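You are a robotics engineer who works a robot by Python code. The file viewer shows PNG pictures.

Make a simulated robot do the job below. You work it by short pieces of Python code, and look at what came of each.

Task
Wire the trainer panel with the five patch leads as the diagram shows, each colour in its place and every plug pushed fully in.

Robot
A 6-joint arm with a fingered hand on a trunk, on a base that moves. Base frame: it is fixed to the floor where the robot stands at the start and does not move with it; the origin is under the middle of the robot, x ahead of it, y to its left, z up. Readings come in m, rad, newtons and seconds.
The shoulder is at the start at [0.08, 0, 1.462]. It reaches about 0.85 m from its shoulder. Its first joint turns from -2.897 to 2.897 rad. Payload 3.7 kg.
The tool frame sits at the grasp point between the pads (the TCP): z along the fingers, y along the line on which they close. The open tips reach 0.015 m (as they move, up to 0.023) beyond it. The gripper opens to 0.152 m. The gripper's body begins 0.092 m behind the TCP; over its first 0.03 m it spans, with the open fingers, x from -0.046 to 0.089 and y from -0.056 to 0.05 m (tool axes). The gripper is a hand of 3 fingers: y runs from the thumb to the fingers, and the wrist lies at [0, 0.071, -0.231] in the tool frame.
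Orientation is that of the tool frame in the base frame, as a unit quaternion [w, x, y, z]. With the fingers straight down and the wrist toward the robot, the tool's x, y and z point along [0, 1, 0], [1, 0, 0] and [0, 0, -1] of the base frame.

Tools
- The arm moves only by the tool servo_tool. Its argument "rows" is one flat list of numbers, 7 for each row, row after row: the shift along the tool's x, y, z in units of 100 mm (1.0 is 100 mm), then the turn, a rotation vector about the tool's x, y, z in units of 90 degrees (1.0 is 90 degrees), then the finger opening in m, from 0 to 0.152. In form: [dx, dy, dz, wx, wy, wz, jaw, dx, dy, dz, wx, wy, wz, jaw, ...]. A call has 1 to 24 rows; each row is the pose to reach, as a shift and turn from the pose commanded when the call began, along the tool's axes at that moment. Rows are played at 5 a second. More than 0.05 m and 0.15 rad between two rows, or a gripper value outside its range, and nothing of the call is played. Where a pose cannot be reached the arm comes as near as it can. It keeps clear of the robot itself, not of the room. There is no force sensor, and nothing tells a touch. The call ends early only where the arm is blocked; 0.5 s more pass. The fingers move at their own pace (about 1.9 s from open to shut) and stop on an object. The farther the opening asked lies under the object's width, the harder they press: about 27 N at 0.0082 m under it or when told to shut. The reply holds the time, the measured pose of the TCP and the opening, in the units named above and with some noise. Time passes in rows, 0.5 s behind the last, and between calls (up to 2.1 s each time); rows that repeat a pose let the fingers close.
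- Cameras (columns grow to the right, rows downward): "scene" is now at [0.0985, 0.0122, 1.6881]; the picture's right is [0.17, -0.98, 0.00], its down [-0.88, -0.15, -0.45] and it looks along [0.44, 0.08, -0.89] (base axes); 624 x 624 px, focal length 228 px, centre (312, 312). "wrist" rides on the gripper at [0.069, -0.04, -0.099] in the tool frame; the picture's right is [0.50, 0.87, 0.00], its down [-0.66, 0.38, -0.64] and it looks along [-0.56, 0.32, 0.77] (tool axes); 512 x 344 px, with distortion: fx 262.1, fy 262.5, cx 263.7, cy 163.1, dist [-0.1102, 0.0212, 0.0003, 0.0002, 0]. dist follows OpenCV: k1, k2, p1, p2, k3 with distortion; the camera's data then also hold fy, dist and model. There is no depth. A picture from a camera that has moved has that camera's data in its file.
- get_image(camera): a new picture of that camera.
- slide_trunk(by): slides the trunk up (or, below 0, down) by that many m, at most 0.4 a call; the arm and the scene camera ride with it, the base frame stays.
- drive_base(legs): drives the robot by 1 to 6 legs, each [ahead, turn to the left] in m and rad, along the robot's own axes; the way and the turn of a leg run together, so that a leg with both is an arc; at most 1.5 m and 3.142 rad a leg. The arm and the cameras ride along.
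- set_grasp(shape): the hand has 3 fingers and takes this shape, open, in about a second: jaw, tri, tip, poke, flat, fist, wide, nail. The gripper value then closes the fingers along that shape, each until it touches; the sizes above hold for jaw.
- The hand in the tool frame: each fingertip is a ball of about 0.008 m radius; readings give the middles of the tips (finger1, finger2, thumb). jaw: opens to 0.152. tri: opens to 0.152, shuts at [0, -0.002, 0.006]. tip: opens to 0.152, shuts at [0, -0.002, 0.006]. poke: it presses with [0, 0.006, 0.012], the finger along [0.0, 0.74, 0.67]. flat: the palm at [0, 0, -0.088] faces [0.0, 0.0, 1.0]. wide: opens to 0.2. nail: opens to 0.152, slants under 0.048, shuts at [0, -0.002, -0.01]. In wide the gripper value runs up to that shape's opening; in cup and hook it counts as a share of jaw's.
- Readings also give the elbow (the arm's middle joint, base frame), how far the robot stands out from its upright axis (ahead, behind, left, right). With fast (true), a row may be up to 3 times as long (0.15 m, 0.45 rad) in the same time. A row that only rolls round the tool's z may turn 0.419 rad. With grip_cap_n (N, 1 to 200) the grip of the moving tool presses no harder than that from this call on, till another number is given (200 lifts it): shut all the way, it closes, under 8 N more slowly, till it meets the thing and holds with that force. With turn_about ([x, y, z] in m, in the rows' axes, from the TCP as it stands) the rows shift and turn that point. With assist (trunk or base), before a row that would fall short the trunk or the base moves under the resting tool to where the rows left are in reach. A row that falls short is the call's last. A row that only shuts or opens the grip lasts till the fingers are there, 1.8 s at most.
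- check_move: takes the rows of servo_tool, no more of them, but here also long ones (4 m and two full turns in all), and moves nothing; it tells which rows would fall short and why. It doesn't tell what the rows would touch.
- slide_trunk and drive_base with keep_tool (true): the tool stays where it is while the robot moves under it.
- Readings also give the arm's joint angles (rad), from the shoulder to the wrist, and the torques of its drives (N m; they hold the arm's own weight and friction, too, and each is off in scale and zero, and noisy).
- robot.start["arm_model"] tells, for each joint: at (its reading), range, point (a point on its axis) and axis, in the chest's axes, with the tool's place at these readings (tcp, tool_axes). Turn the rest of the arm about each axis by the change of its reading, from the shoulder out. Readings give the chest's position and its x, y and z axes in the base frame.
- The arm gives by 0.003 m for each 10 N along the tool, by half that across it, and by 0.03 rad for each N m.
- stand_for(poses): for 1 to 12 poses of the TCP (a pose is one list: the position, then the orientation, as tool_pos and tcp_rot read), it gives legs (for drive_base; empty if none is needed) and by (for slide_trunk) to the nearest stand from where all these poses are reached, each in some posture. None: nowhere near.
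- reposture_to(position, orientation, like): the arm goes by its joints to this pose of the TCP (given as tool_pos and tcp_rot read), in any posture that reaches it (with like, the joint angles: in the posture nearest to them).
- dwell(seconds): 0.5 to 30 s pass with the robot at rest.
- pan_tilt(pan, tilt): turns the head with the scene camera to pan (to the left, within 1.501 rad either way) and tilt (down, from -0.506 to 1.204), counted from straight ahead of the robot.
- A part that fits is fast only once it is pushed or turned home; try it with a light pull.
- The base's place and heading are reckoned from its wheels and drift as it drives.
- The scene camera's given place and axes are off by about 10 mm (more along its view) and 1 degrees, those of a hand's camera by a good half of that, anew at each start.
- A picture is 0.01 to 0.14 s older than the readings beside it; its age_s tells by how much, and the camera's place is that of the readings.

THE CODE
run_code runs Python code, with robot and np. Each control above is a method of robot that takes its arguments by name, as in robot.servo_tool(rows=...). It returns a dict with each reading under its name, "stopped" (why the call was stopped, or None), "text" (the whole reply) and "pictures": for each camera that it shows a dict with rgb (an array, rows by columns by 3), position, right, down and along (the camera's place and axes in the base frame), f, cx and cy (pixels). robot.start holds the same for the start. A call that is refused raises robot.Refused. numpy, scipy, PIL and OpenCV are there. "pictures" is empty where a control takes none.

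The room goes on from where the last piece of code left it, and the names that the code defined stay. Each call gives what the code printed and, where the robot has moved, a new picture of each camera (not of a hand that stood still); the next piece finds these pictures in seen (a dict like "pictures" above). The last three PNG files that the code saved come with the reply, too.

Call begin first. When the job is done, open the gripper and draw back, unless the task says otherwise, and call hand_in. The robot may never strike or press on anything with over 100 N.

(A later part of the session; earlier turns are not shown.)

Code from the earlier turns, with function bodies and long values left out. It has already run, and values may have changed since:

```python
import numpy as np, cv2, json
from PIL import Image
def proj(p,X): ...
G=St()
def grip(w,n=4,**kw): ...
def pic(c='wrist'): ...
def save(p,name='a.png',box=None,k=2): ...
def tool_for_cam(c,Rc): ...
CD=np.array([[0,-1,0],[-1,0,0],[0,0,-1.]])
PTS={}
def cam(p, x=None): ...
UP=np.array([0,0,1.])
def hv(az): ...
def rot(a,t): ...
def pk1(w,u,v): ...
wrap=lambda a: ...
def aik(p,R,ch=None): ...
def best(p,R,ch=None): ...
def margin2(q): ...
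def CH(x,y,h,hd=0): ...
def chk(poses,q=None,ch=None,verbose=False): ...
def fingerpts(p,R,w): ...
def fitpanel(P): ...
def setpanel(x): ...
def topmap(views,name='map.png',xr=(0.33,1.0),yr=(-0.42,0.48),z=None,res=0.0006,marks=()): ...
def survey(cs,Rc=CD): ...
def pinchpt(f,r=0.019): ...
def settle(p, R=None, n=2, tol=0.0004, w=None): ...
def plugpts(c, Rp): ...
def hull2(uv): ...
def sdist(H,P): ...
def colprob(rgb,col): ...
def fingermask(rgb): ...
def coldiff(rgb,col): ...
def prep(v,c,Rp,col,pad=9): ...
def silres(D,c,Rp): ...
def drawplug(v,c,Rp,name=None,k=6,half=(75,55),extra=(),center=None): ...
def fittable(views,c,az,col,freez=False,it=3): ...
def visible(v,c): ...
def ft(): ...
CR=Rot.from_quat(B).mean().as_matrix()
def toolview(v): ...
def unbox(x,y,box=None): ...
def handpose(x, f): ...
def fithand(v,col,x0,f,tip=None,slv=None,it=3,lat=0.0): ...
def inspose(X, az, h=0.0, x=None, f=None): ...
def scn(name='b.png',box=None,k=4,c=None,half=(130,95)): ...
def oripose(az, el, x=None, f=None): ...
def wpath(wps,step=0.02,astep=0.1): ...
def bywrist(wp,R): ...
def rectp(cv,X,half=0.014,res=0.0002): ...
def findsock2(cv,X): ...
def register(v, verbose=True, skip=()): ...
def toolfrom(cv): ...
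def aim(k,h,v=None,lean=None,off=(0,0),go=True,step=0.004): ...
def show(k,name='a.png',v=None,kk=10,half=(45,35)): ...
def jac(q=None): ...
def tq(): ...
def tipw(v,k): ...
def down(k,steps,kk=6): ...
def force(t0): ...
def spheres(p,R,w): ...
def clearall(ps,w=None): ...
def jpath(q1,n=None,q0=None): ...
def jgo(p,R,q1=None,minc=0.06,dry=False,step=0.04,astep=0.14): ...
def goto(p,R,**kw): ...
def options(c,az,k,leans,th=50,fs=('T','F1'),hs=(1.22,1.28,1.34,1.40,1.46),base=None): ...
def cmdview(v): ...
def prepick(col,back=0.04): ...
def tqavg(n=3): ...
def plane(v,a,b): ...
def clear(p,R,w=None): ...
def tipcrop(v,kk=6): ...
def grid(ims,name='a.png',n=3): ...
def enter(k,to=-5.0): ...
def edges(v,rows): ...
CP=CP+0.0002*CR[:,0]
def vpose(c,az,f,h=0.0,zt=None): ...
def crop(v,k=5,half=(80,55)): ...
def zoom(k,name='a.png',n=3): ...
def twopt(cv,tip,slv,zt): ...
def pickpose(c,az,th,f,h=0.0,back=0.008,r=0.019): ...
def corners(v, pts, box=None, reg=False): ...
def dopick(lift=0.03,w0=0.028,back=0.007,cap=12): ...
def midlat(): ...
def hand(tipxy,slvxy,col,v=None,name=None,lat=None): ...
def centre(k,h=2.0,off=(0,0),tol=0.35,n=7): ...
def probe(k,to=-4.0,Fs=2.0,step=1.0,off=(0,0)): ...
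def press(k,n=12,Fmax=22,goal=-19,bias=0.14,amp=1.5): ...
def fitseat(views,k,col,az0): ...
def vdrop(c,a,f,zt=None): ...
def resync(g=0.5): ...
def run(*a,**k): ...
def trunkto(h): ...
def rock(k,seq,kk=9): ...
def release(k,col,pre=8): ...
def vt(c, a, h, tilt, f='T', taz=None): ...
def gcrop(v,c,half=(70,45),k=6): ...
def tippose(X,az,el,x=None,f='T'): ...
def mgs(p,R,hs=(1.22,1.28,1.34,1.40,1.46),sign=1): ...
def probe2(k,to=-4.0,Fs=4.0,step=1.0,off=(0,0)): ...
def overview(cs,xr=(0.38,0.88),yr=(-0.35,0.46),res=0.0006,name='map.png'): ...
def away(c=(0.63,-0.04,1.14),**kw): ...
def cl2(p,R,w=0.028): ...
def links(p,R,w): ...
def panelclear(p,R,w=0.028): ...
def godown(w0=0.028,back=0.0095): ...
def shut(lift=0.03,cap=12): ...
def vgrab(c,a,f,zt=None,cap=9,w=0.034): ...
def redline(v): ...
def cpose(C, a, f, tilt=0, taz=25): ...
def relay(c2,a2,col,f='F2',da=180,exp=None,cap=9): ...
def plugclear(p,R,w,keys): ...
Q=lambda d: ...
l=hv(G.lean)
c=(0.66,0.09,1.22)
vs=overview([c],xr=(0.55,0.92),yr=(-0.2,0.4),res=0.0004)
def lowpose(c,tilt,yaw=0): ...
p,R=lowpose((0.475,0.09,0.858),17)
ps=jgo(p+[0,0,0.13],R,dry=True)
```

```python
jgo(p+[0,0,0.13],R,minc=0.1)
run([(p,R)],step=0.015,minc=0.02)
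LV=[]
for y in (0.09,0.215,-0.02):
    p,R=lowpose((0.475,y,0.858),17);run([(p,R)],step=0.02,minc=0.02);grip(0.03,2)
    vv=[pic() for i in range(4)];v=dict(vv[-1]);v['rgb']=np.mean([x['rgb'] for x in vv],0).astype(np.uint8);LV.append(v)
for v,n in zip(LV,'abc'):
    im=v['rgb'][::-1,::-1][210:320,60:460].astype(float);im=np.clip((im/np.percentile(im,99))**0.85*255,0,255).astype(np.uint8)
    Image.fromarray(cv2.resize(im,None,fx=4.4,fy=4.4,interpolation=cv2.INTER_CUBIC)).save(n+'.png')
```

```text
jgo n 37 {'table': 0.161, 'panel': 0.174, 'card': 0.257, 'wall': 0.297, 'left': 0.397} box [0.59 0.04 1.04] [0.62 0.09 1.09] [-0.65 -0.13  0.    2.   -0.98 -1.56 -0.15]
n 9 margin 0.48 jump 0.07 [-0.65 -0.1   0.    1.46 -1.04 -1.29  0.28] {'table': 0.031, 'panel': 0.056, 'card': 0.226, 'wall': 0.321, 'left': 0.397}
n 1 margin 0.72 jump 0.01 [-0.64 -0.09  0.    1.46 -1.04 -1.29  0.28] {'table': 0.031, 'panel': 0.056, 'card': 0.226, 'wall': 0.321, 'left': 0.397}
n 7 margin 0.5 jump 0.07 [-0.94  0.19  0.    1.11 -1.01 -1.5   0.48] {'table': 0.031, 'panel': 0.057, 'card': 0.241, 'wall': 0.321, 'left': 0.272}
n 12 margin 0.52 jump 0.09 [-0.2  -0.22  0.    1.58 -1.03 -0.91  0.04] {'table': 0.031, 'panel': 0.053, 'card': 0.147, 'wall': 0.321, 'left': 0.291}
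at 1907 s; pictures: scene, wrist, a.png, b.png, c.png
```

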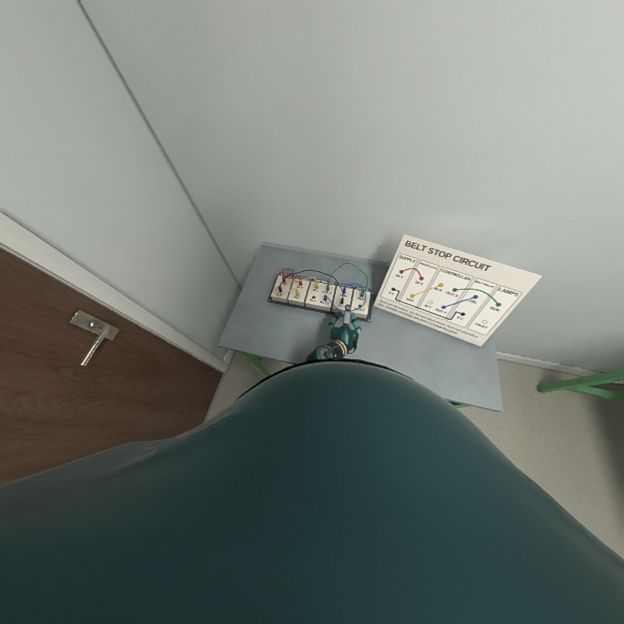

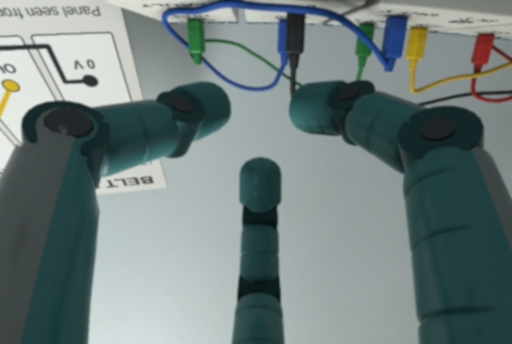

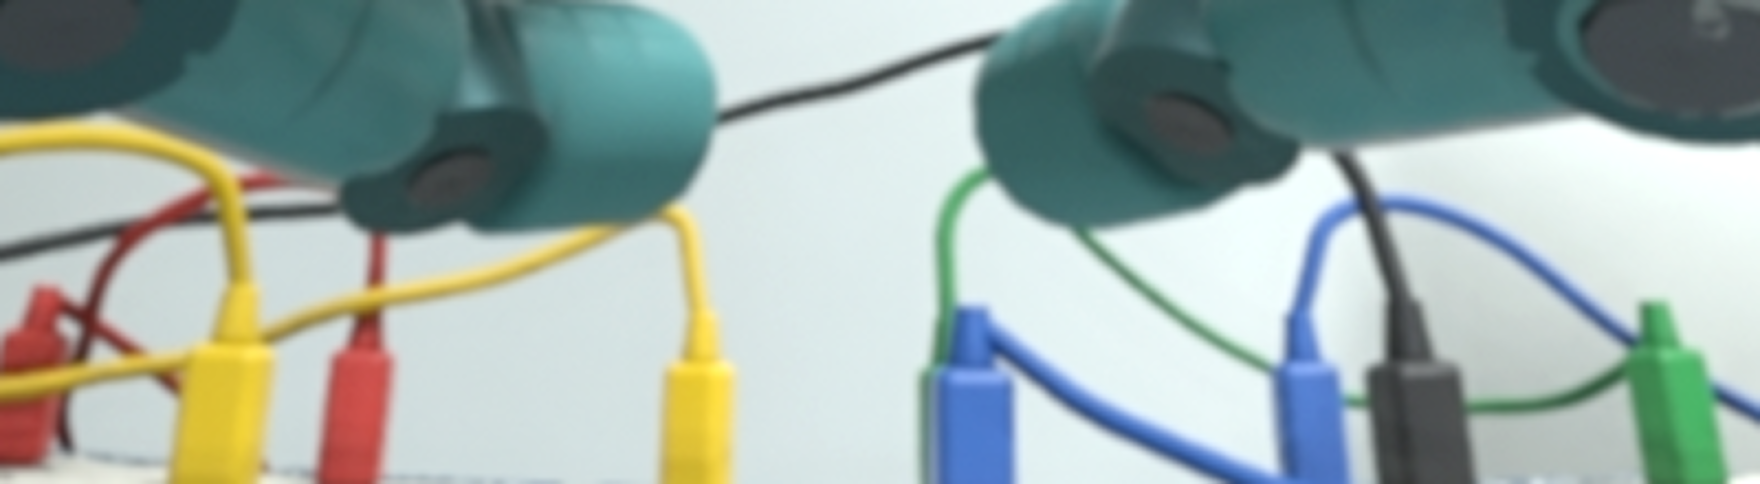

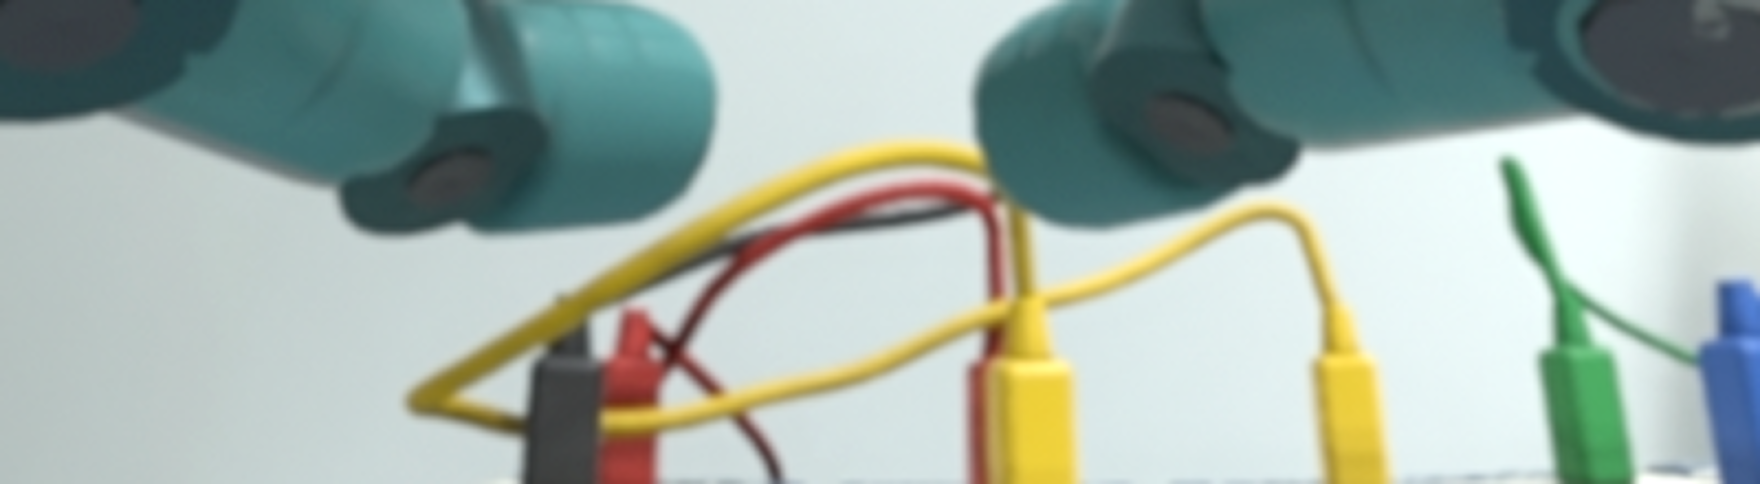

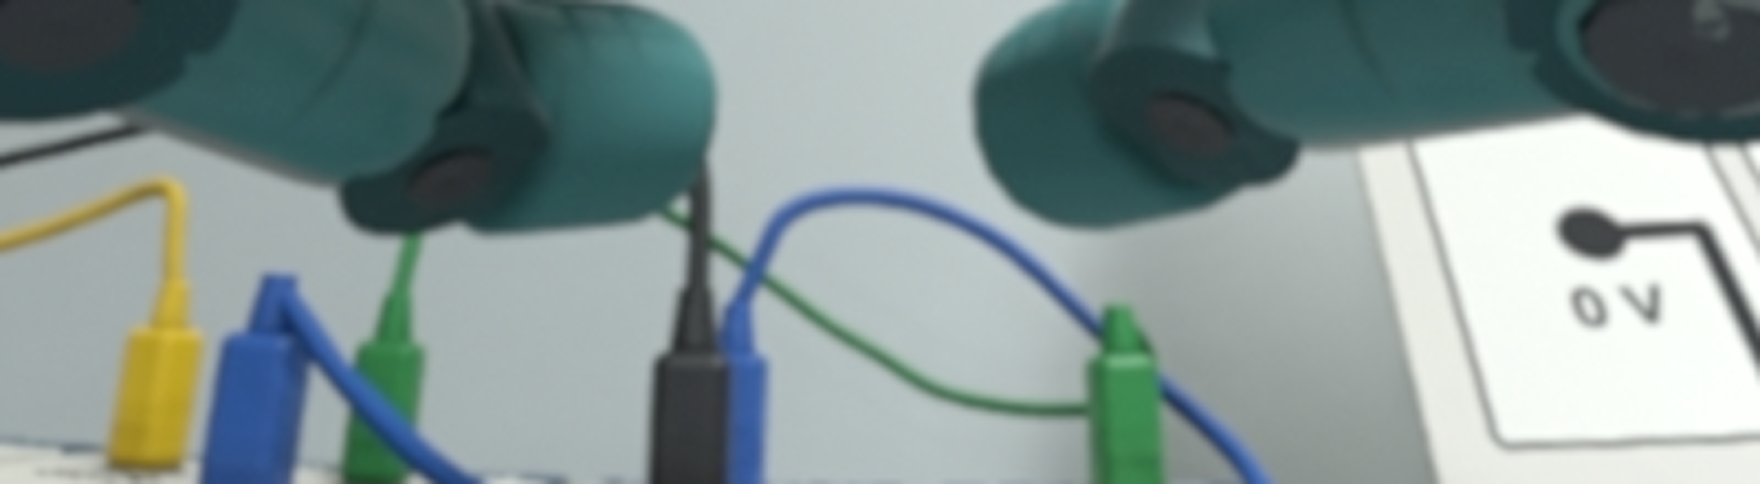

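```python
def plugview(v,kk,res=0.00014):
    cv=cam(v);c=PTS[kk];d=c-cv['position'];d[2]=0;d/=np.linalg.norm(d);s=np.cross(d,UP)
    U,Z=np.meshgrid(np.arange(-0.022,0.022,res),np.arange(0.042,-0.012,-res))
    X=c+U[...,None]*s+Z[...,None]*UP;uv=proj(cv,X.reshape(-1,3)).reshape(*U.shape,2).astype(np.float32)
    im=cv2.remap(v['rgb'],uv[...,0],uv[...,1],cv2.INTER_CUBIC).astype(float);im=np.clip((im/np.percentile(im,99))**0.8*255,0,255).astype(np.uint8)
    cv2.putText(im,kk,(5,20),0,0.7,(255,0,255),2);return im
sel={'S24':1,'P24':0,'INX':0,'OUTX':1,'COIL':0,'S0':1,'POUT':1,'OUTY':0,'R0':2,'RUN':2}
ims=[plugview(LV[i],kk) for kk,i in sel.items()]
Image.fromarray(np.vstack([np.hstack(ims[:5]),np.hstack(ims[5:])])).save('a.png')
```

```text
at 1907 s; pictures: a.png
```

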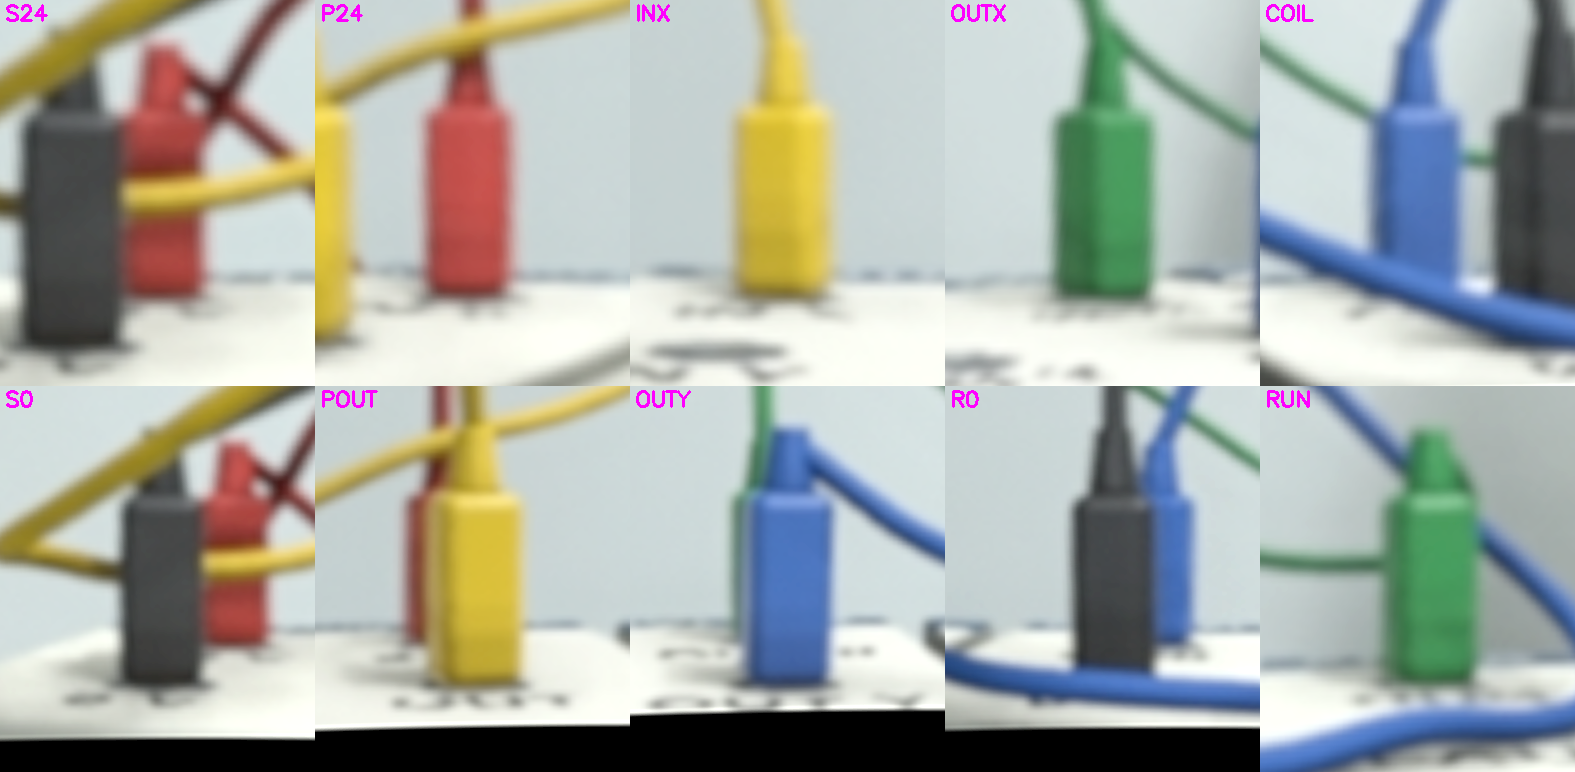

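```python
p,R=lowpose((0.46,-0.02,0.858),17)
run([(p+[0,0,0.05],R),(p+[-0.03,-0.02,0.20],R),(p+[-0.06,-0.10,0.27],R)],step=0.02,minc=0.02)
grip(0.152,10,grip_cap_n=200);robot.dwell(seconds=3)
scn('a.png',c=np.array([0.72,-0.13,0.88]),half=(150,75),k=5)
print(G.p.round(3),G.r['width'],{a:round(float(b),3) for a,b in clear(G.p,G.R,0.152).items()})
```

```text
n 17 margin -0.14 jump 0.1 [ 0.43 -0.26  0.    2.71 -0.25 -1.45 -1.17] {'table': 0.047, 'panel': 0.069, 'card': 0.158, 'wall': 0.326, 'left': 0.507}
Traceback (most recent call last):
  File "code282", line 2, in <module>
    run([(p+[0,0,0.05],R),(p+[-0.03,-0.02,0.20],R),(p+[-0.06,-0.10,0.27],R)],step=0.02,minc=0.02)
    ~~~^^^^^^^^^^^^^^^^^^^^^^^^^^^^^^^^^^^^^^^^^^^^^^^^^^^^^^^^^^^^^^^^^^^^^^^^^^^^^^^^^^^^^^^^^^
  File "code95", line 6, in run
    r=_run(*a,**k)
  File "code55", line 41, in run
    if e or j>0.8 or min(cl.values())<minc: raise Exception('path fails')
                                            ^^^^^^^^^^^^^^^^^^^^^^^^^^^^^
Exception: path fails
at 1907 s; pictures: none, as the robot has not moved
```

```python
run([(p+[0,0,0.05],R),(p+[-0.01,-0.03,0.19],R)],step=0.02,minc=0.02)
grip(0.152,10,grip_cap_n=200);robot.dwell(seconds=3)
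scn('a.png',c=np.array([0.72,-0.13,0.88]),half=(150,75),k=5)
print(G.p.round(3),G.r['width'],{a:round(float(b),3) for a,b in clear(G.p,G.R,0.152).items()})
```

```text
n 11 margin 0.19 jump 0.09 [-0.07 -0.3   0.    2.38 -0.67 -1.3  -0.66] {'table': 0.047, 'panel': 0.069, 'card': 0.158, 'wall': 0.326, 'left': 0.507}
[ 0.568 -0.05   1.096] 0.1523 {'table': 0.222, 'panel': 0.212, 'card': 0.229, 'wall': 0.328, 'left': 0.536}
at 1916 s; pictures: scene, wrist, a.png
```

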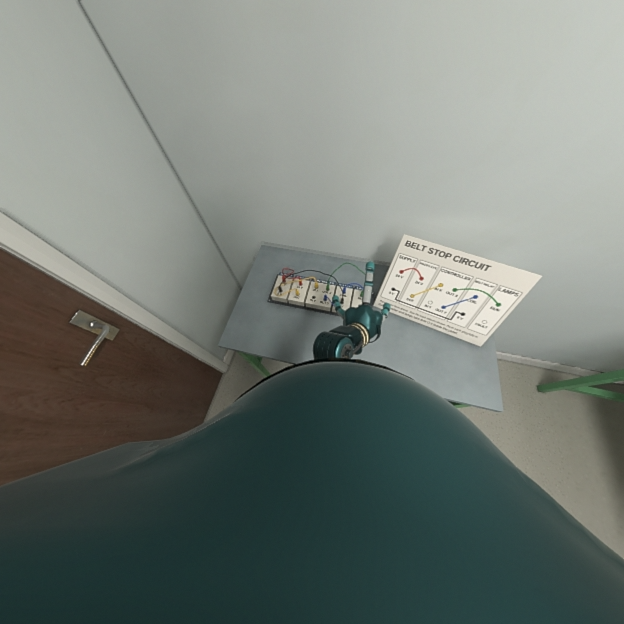

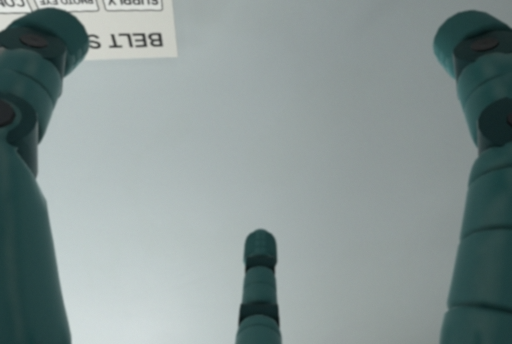

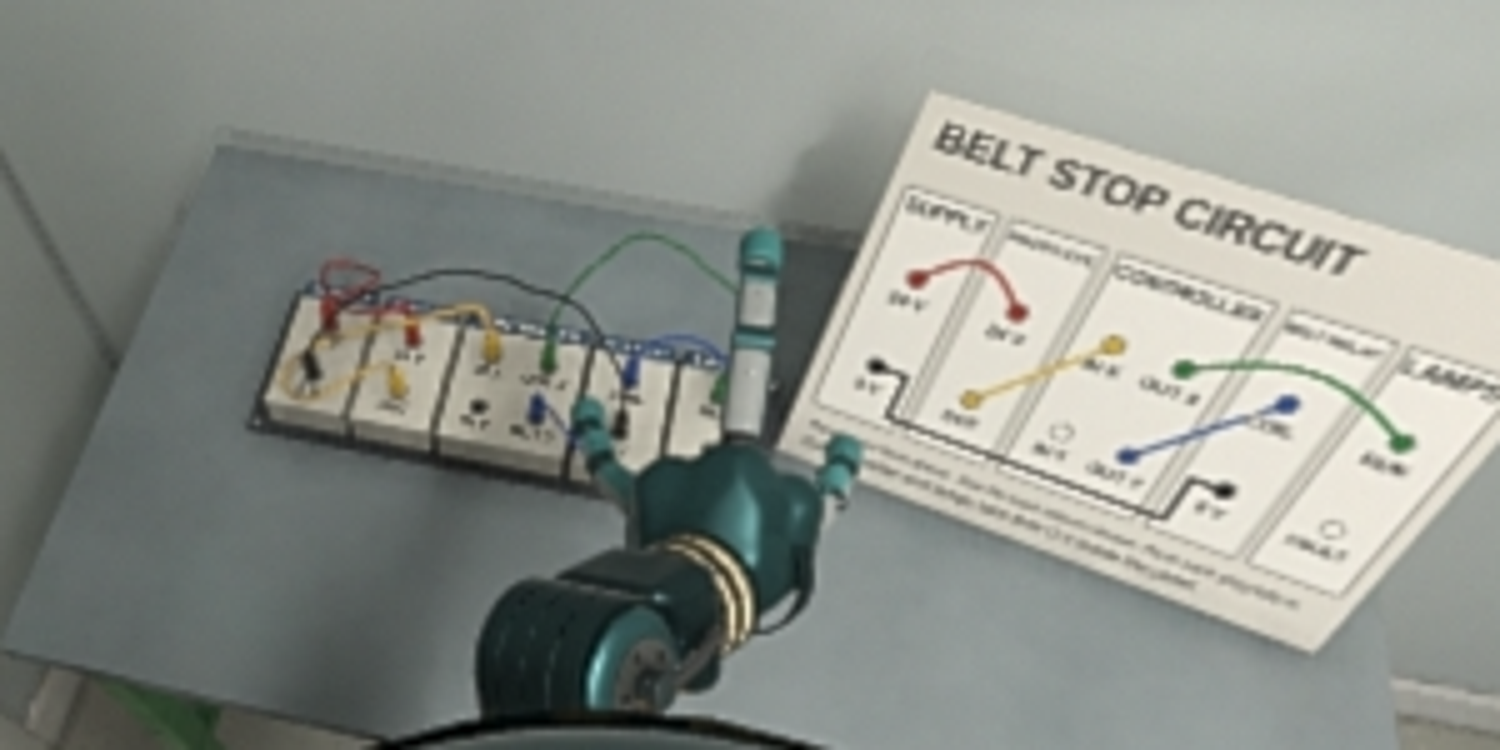

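Request:
hand_in()

```text
Handed in.
```

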